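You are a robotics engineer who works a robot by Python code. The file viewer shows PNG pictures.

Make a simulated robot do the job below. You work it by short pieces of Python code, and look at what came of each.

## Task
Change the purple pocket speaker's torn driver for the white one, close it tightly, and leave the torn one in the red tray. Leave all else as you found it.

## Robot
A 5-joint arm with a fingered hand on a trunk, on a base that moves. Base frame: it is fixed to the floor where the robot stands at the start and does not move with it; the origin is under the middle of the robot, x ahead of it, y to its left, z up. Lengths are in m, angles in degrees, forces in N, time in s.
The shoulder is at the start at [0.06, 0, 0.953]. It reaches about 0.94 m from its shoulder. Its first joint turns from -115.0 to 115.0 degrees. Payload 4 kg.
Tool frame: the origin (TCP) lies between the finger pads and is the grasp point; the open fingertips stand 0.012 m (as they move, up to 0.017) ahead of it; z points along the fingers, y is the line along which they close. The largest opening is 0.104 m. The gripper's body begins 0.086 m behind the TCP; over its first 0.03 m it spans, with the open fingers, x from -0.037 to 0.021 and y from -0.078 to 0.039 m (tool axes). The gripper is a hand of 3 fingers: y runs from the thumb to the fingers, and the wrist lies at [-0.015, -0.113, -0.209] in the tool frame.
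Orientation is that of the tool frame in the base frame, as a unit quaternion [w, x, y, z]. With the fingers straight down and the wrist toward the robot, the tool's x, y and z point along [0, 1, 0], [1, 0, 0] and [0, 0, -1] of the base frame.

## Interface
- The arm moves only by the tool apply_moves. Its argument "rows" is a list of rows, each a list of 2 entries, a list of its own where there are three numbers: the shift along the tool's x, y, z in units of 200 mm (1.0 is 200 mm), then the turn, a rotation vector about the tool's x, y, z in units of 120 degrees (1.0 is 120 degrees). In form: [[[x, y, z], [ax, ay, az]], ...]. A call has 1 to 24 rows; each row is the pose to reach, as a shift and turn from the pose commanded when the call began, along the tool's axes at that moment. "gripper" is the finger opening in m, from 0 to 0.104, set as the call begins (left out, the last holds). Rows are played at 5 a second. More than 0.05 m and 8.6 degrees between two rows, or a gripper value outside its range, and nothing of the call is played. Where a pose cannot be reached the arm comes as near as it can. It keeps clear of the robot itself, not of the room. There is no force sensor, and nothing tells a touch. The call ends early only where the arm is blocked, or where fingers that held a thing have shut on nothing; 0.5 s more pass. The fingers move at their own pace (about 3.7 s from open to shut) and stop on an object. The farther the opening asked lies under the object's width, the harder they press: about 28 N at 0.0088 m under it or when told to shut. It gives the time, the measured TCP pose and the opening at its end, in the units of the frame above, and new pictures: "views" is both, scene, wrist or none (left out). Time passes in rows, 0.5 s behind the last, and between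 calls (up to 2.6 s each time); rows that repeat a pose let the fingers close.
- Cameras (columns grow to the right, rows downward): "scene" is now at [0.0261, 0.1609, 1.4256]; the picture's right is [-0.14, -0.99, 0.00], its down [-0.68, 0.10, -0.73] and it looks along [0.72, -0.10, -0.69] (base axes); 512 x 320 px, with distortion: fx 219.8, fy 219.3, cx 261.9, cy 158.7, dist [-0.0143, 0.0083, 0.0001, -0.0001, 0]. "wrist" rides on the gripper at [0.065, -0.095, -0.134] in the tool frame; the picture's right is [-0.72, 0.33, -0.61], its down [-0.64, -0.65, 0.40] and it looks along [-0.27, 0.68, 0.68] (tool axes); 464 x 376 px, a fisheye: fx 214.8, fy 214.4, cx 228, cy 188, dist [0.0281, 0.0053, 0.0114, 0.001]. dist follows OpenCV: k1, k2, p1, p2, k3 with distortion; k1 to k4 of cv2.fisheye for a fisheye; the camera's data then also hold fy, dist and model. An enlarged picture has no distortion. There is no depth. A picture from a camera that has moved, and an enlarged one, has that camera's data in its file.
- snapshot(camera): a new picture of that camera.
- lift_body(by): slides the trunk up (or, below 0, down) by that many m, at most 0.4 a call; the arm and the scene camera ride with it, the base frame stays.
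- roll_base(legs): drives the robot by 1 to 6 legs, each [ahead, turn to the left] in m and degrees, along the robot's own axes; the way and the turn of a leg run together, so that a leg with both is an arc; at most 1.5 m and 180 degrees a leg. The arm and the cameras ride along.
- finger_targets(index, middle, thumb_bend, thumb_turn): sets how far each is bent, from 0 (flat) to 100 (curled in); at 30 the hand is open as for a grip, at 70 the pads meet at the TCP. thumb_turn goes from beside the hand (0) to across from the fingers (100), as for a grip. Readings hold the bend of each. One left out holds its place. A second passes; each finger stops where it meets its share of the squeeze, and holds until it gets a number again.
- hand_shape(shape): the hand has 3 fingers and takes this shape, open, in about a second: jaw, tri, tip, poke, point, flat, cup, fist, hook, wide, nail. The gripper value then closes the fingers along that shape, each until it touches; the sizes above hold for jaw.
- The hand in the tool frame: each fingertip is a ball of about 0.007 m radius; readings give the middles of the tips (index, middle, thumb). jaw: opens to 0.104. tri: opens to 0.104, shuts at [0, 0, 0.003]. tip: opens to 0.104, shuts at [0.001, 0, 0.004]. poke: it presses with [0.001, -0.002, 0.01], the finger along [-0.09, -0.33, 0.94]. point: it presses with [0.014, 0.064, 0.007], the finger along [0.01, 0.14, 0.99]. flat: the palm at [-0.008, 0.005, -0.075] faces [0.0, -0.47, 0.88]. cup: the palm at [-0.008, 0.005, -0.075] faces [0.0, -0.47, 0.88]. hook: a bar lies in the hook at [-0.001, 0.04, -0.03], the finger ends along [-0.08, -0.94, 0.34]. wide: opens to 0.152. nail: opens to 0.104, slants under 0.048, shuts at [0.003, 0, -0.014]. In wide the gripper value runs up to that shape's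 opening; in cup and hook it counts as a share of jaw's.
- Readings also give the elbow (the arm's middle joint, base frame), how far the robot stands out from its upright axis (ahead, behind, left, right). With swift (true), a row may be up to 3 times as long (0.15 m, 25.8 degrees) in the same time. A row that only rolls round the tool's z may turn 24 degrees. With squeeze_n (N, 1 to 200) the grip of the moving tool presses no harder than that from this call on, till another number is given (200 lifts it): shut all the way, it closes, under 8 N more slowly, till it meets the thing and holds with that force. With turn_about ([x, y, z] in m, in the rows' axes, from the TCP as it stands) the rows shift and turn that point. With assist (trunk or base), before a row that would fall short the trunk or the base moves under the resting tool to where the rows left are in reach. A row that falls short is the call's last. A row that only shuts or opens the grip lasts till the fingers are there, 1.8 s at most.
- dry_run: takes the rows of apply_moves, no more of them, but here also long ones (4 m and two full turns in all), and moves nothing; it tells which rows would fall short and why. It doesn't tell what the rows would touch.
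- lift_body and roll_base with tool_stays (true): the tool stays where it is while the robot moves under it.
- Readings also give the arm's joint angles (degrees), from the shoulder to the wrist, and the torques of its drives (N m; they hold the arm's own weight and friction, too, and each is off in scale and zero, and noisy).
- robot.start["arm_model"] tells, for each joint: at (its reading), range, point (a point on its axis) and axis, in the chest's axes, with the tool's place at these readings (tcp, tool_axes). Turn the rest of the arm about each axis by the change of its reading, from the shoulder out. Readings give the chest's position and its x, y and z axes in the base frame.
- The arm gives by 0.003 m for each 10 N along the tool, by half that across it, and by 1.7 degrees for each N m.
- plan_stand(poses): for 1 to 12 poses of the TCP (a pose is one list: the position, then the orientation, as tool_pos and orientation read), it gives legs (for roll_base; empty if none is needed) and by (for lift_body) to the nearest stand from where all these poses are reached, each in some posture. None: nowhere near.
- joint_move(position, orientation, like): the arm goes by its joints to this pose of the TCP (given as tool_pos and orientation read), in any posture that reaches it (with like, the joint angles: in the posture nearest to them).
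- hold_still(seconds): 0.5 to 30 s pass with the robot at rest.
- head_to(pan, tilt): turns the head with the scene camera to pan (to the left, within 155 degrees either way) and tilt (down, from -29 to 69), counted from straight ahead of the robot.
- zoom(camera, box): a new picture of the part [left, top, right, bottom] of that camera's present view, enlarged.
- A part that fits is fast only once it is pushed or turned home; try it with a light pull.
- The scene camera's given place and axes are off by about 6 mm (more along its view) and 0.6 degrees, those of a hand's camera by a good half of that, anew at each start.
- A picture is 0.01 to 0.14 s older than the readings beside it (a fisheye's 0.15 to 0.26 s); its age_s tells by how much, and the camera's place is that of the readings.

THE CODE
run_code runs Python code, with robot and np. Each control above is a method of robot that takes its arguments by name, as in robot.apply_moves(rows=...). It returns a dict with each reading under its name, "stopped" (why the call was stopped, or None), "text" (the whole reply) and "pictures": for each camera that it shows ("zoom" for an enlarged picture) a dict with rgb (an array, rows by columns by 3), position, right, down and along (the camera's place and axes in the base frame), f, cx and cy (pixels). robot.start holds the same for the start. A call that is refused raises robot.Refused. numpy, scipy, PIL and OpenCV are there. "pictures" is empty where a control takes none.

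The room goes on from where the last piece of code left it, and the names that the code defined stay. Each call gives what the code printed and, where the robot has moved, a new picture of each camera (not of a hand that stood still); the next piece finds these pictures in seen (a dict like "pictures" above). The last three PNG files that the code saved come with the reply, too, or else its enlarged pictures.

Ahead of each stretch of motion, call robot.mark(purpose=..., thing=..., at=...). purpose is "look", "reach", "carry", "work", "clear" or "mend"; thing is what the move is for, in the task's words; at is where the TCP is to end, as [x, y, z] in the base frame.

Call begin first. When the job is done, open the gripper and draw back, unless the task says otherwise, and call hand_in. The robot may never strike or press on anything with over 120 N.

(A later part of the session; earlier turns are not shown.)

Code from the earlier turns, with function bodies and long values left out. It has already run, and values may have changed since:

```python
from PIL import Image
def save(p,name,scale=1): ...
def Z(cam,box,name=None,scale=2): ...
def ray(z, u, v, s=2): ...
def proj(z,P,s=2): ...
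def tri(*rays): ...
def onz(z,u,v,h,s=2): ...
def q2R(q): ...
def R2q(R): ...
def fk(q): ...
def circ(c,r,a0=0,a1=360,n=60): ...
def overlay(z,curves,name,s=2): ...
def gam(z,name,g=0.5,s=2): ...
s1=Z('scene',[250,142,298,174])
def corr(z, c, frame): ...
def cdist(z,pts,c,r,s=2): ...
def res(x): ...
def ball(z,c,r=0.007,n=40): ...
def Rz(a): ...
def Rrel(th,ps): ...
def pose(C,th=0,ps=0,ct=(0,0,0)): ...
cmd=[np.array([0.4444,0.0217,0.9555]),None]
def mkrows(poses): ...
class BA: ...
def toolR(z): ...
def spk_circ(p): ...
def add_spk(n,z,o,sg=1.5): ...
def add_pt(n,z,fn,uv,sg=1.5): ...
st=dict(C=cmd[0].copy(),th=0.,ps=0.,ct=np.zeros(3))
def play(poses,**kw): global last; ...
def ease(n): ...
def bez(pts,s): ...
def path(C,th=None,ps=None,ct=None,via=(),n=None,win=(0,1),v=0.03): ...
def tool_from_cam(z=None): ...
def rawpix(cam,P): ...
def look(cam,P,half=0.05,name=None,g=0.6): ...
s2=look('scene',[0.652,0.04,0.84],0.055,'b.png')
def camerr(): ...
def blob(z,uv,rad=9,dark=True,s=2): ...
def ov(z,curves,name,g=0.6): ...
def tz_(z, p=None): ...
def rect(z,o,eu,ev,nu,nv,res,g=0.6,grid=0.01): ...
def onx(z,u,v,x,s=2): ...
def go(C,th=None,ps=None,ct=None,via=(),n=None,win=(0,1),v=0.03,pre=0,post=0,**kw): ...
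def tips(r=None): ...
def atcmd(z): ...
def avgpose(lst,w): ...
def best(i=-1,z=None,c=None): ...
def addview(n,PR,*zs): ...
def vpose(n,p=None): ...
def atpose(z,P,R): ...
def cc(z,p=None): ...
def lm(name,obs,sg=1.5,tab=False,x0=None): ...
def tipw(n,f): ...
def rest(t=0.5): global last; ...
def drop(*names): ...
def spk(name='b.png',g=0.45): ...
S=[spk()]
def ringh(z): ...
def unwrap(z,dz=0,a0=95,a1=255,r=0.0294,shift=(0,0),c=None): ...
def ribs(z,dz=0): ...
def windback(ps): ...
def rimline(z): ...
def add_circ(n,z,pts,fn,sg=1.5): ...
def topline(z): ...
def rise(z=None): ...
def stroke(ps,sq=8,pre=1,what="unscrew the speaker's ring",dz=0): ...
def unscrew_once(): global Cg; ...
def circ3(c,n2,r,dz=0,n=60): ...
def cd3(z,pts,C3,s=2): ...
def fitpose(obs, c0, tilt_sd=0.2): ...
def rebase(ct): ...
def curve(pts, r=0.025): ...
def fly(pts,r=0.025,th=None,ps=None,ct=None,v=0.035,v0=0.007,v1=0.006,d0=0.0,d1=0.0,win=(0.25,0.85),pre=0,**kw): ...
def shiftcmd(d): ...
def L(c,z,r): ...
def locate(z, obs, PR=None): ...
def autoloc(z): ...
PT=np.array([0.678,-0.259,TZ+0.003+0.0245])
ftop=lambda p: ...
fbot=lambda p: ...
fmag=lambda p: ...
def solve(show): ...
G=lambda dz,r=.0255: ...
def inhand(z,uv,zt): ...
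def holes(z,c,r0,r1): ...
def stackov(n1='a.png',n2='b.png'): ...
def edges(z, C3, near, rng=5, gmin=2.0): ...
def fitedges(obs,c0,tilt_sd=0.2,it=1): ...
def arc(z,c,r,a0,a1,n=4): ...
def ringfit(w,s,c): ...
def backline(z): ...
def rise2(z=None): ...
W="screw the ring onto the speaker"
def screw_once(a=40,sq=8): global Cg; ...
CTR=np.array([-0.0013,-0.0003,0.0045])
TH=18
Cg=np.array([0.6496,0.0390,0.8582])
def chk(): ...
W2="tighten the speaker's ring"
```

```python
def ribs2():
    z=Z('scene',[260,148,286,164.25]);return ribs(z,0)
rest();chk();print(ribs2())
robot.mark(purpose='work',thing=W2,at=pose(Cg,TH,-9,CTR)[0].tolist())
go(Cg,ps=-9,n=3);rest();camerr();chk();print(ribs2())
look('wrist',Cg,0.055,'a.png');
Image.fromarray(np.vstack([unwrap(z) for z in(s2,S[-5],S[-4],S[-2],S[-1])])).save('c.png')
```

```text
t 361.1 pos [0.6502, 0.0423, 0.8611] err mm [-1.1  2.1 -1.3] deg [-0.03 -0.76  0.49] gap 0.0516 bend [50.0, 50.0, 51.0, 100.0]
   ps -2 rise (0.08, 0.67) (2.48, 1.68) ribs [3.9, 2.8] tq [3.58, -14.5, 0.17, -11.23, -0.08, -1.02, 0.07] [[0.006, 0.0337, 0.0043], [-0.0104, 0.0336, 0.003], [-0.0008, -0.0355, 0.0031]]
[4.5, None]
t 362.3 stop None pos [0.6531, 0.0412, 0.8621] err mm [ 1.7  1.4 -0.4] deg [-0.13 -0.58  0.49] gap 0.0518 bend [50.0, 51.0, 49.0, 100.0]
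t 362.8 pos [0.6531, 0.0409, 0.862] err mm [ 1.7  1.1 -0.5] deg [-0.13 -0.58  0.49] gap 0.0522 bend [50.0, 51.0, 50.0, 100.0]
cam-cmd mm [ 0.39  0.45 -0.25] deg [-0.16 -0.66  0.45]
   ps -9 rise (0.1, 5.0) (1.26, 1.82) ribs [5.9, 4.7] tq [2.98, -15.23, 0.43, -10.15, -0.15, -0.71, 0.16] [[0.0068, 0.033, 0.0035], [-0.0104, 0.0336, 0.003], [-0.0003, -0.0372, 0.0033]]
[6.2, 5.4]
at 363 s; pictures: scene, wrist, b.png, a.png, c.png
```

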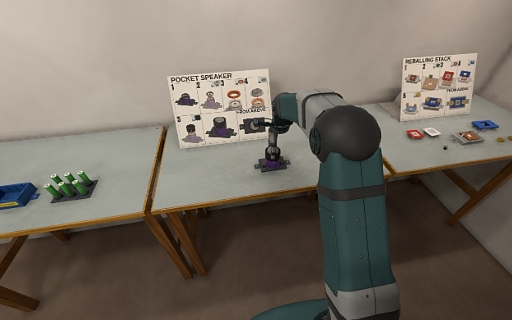

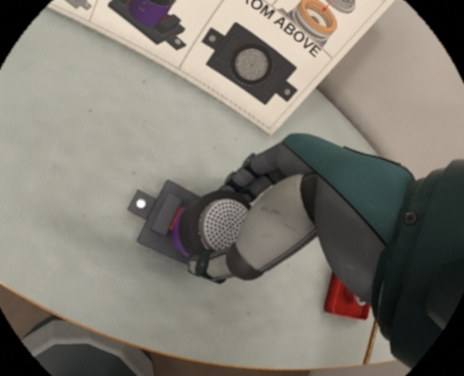

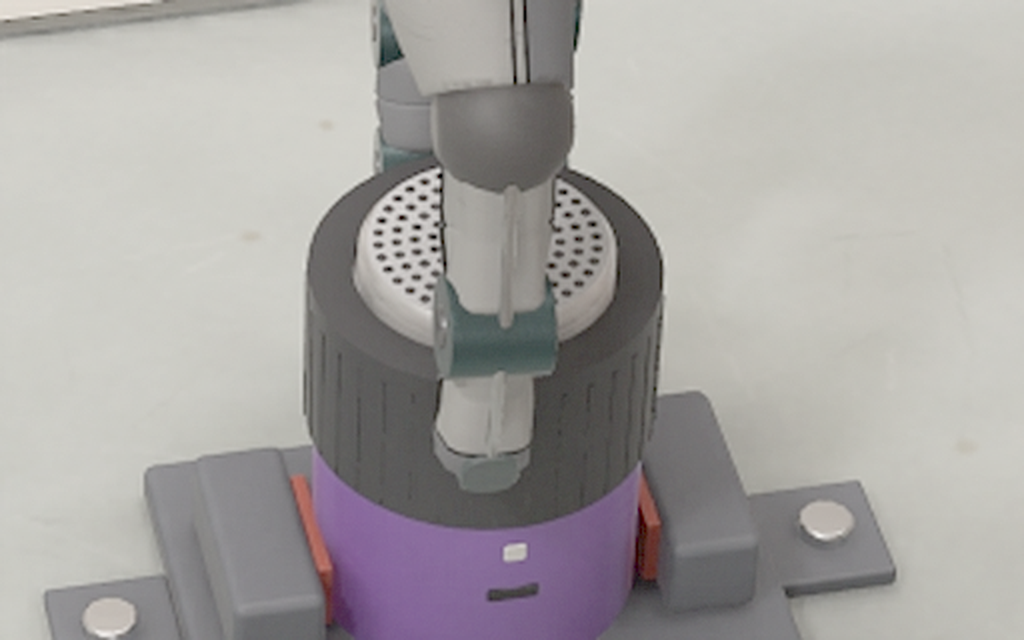

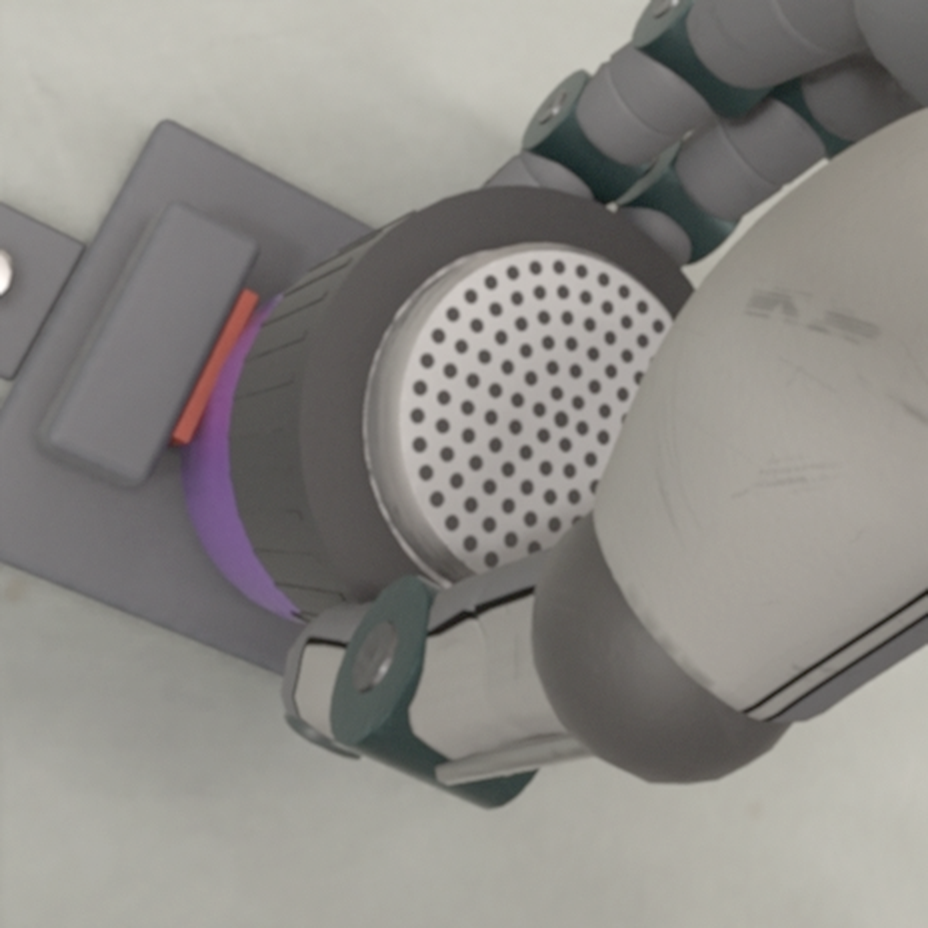

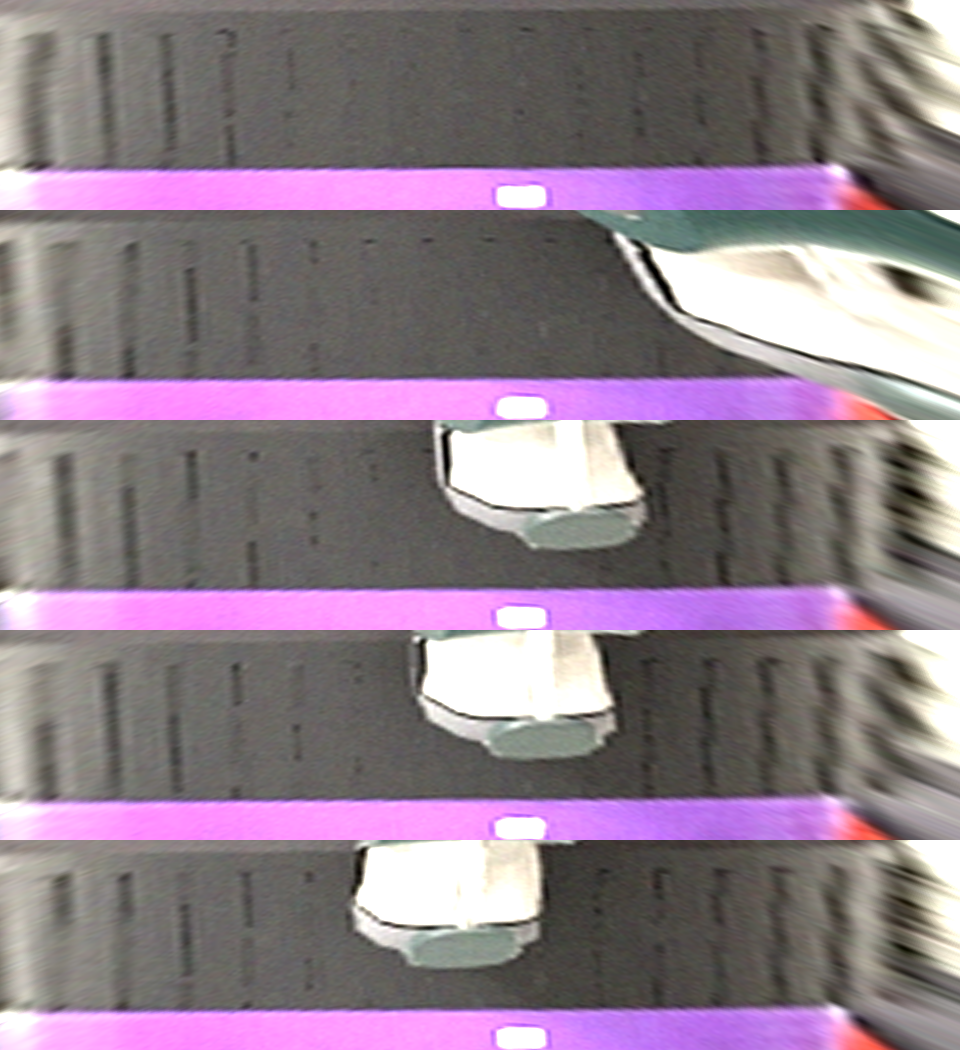

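```python
def phase():
    a,b=ribs2();c,d=ribs(S[-1],0);v=[x for x in(a,c) if x is not None]+[x+1.1 for x in(b,d) if x is not None]
    return np.degrees(np.angle(np.exp(1j*np.radians(np.array(v)*36)).sum()))/36%10
def step(d=7):
    p0=phase();ps=st['ps']-d
    robot.mark(purpose='work',thing=W2,at=pose(Cg,TH,ps,CTR)[0].tolist())
    go(Cg,ps=ps,n=3);camerr();chk();t=(p0-phase()+1)%10-1;print('   turned',round(t,1));return t
t=step()
if t>4 and last['joint torques'][6]<0.5: t=step()
look('wrist',Cg,0.055,'a.png');
```

```text
t 363.7 stop None pos [0.653, 0.0413, 0.8624] err mm [ 1.5  2.  -0.1] deg [-0.12 -0.57  0.65] gap 0.0516 bend [50.0, 50.0, 50.0, 100.0]
cam-cmd mm [-0.05  1.53 -0.87] deg [-0.16 -0.56  0.64]
   ps -16 rise (0.07, 4.99) (0.01, 2.3) ribs [4.9, 3.8] tq [2.89, -14.53, 0.29, -9.98, -0.1, -0.36, 0.44] [[0.0068, 0.033, 0.0035], [-0.0098, 0.0335, 0.0031], [-0.0034, -0.0364, 0.0031]]
   turned 0.9
at 364 s; pictures: scene, wrist, b.png, a.png
```

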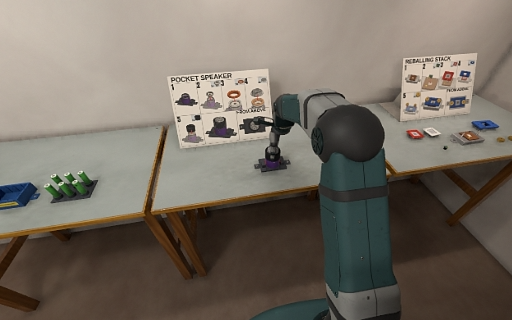

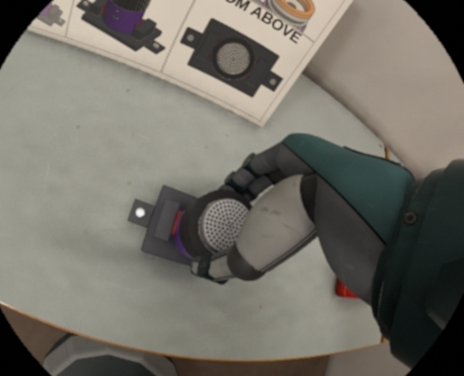

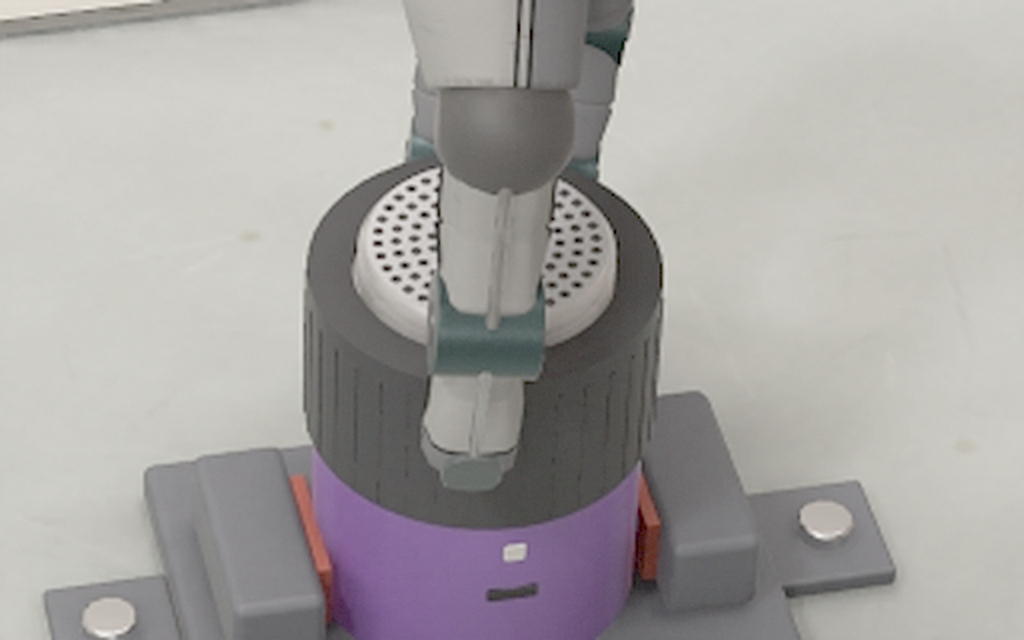

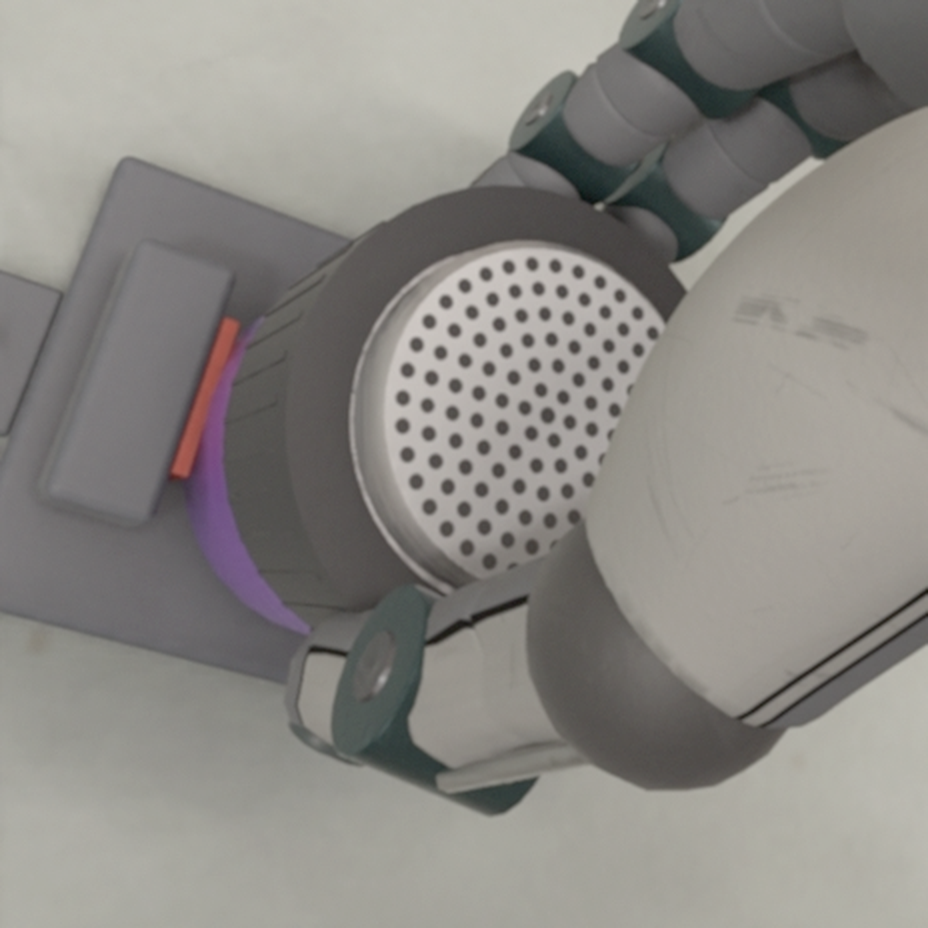

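```python
t=step(7)
look('wrist',Cg,0.055,'a.png');
```

```text
t 364.6 stop None pos [0.6539, 0.0433, 0.8616] err mm [ 2.5  4.5 -0.9] deg [-0.33 -1.13  1.01] gap 0.051 bend [51.0, 49.0, 52.0, 99.0]
cam-cmd mm [1.83 2.74 0.91] deg [-0.33 -1.16  1.11]
   ps -23 rise (7.71, 7.6) (0.02, 1.94) ribs [None, 3.5] tq [3.57, -14.92, 0.32, -9.15, -0.12, 0.59, 0.41] [[0.0061, 0.0316, 0.0042], [-0.0101, 0.0337, 0.0044], [0.0002, -0.0359, 0.0028]]
   turned 0.2
at 365 s; pictures: scene, wrist, b.png, a.png
```

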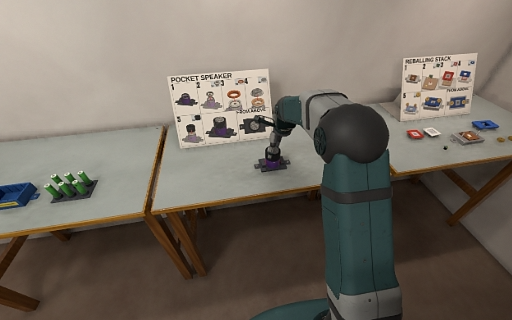

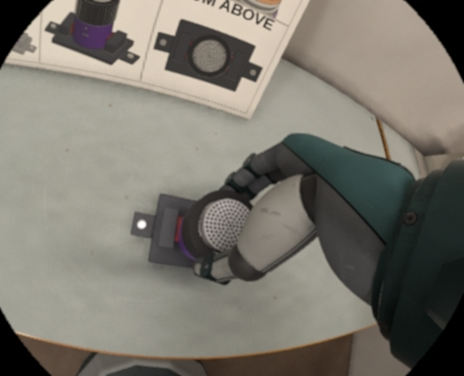

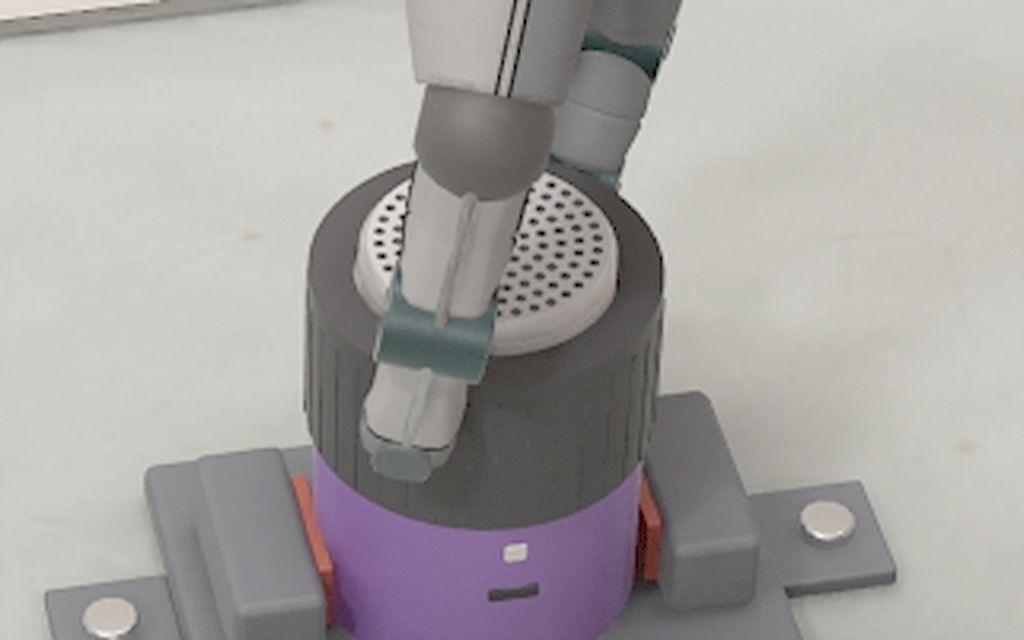

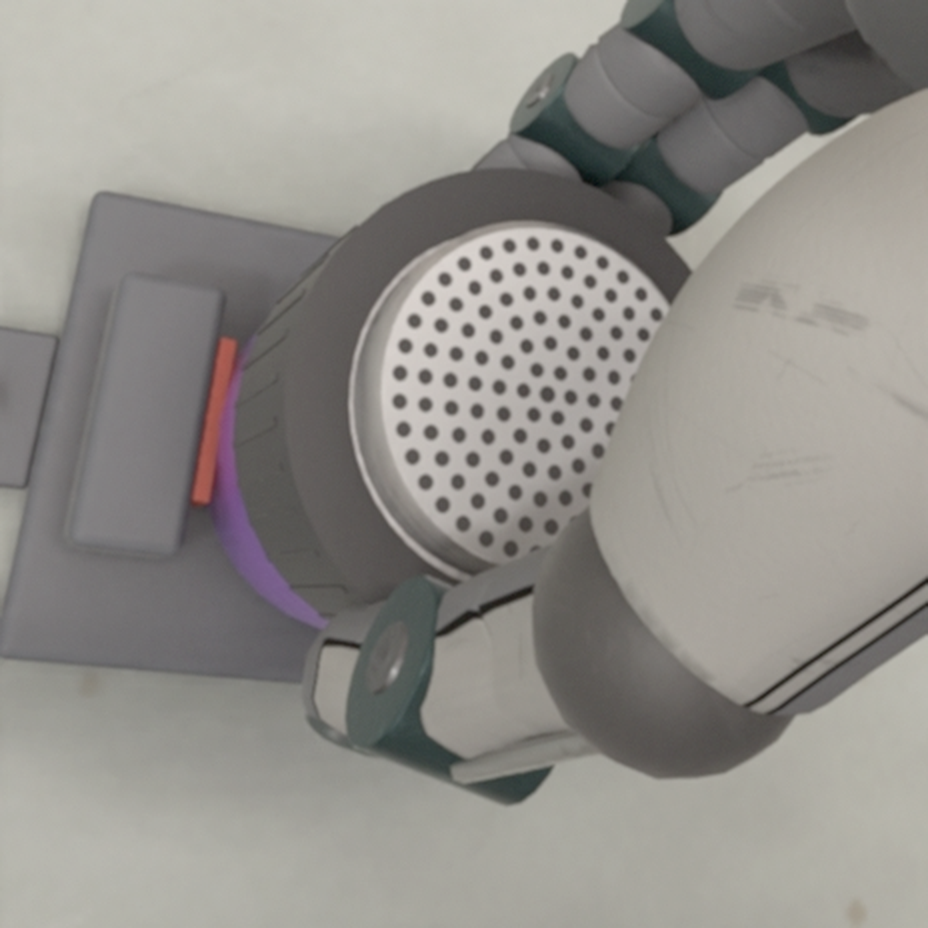

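```python
Ce=np.array([0.50,0.027,0.96])
robot.mark(purpose='clear',thing="the closed speaker",at=pose(Ce,0,0,CTR)[0].tolist())
play([tuple(cmd)],gripper=0.082)
fly([np.r_[Cg[:2],0.945],Ce],r=[(0.04,0.08)],th=0,ps=0,v=0.035,win=(0.4,1),gripper=0.104);rest()
chk();print(ribs2())
sf=Z('scene',[250,142,298,174]);Image.fromarray(np.hstack([(255*(z['rgb'][:,40:470]/255.)**.55).astype(np.uint8) for z in(s1,sf)])).resize((1290,480),Image.LANCZOS).save('a.png')
look('wrist',PT,0.1,'b.png');gam(Z('scene',[150,60,400,216]),'c.png',.8)
```

```text
t 365.9 stop None pos [0.6506, 0.0408, 0.8639] err mm [-0.8  2.   1.4] deg [-0.07 -0.05  0.01] gap 0.0803 bend [39.0, 38.0, 39.0, 99.0]
t 368.3 stop None pos [0.4996, 0.0283, 0.965] err mm [-0.7 -0.   0.5] deg [ 0.   -0.16 -0.26] gap 0.104 bend [30.0, 30.0, 33.0, 97.0]
t 368.8 pos [0.5, 0.0285, 0.9648] err mm [-0.3  0.2  0.3] deg [ 0.08 -0.08 -0.26] gap 0.104 bend [30.0, 30.0, 33.0, 97.0]
   ps 0 rise (0.04, 0.05) (13.34, 4.0) ribs [4.6, None] tq [0.08, -5.76, 0.27, -10.79, -0.08, -0.96, 0.04] [[0.0069, 0.0583, 0.003], [-0.0106, 0.0588, 0.004], [-0.0007, -0.0586, 0.0021]]
[5.0, 4.5]
at 369 s; pictures: scene, wrist, a.png, b.png, c.png
```

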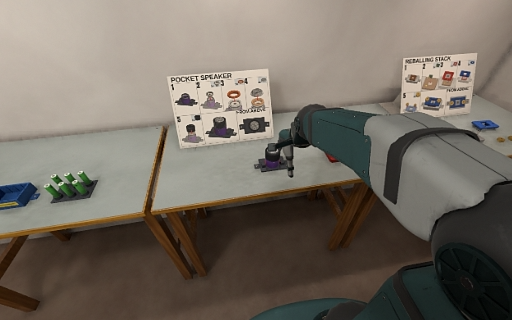

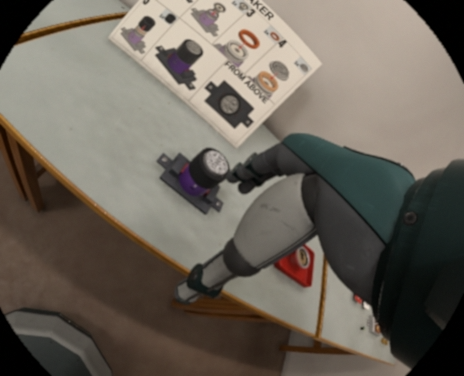

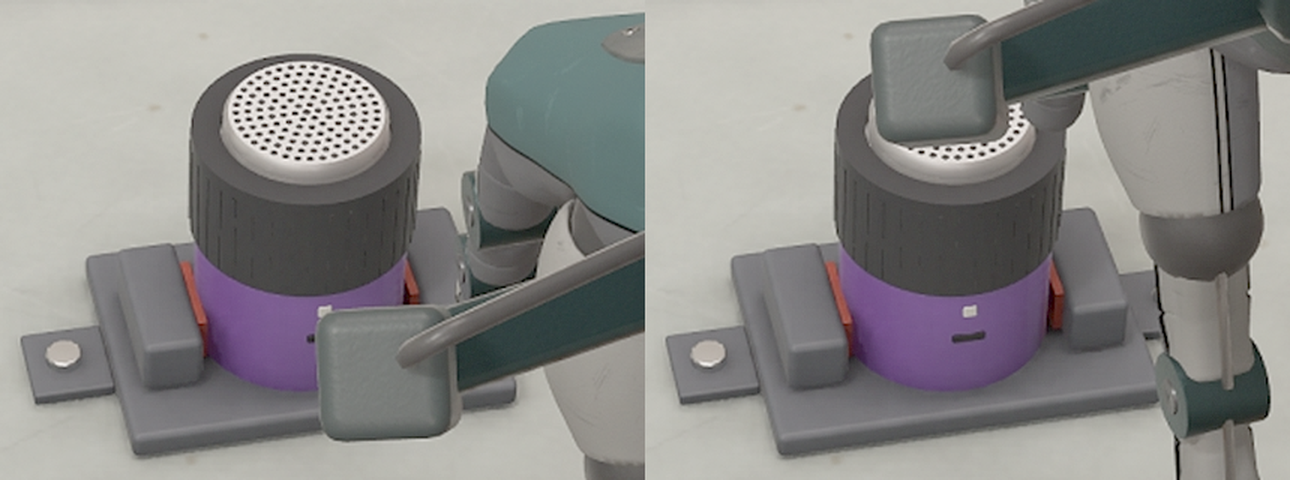

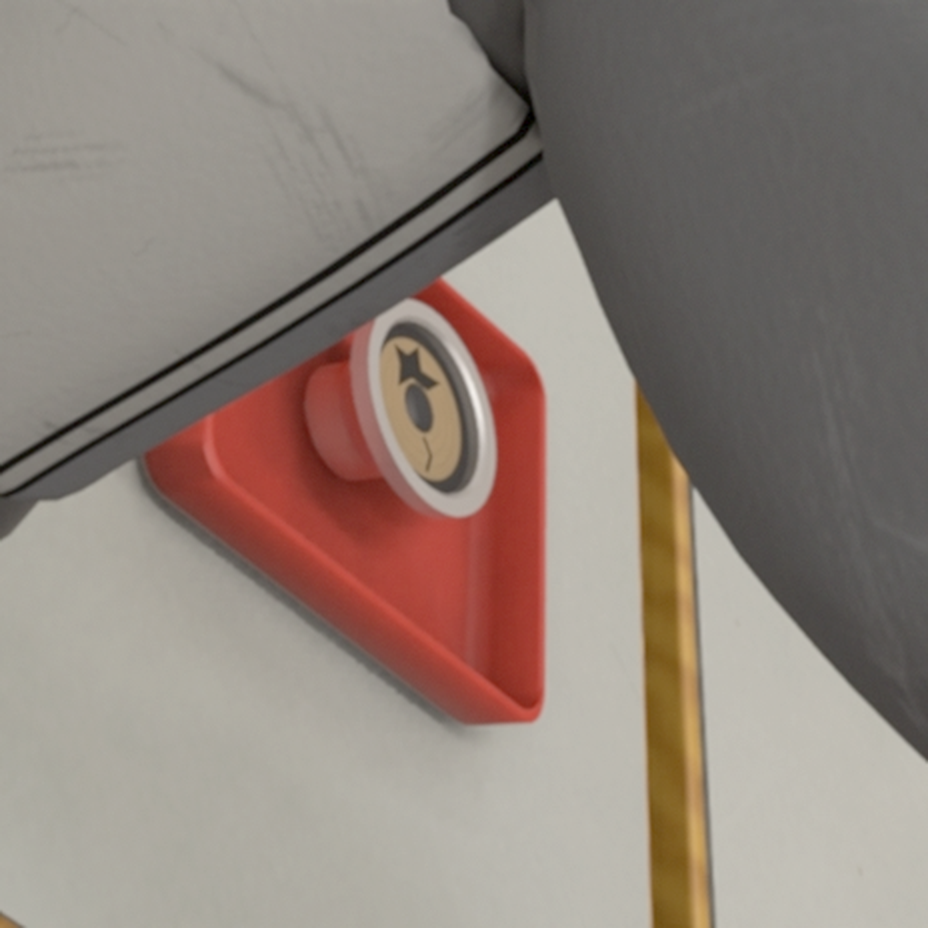

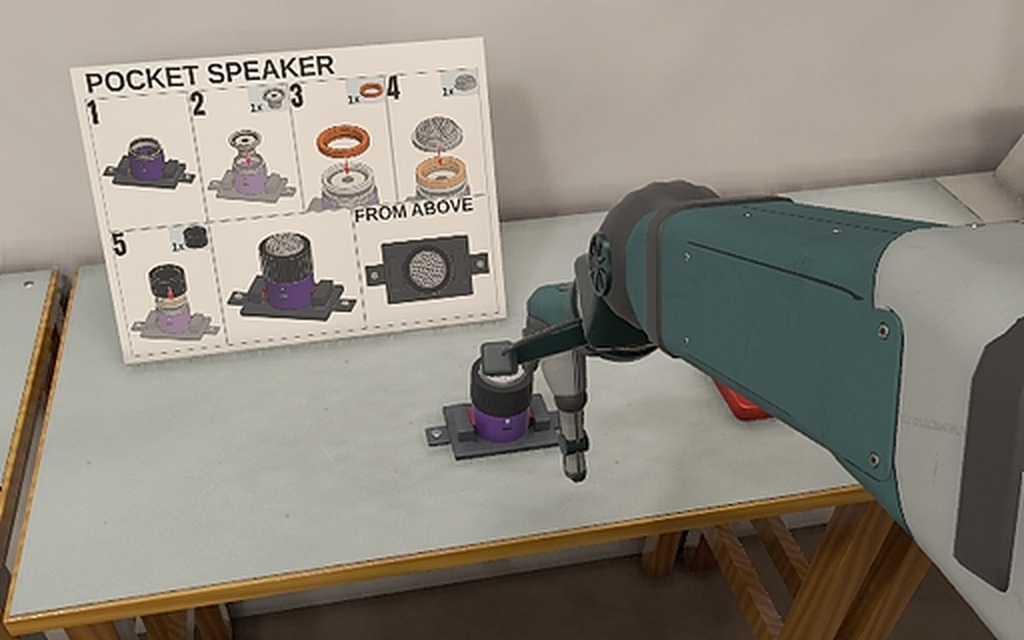

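Request:
hand_in()

```text
Handed in.
```

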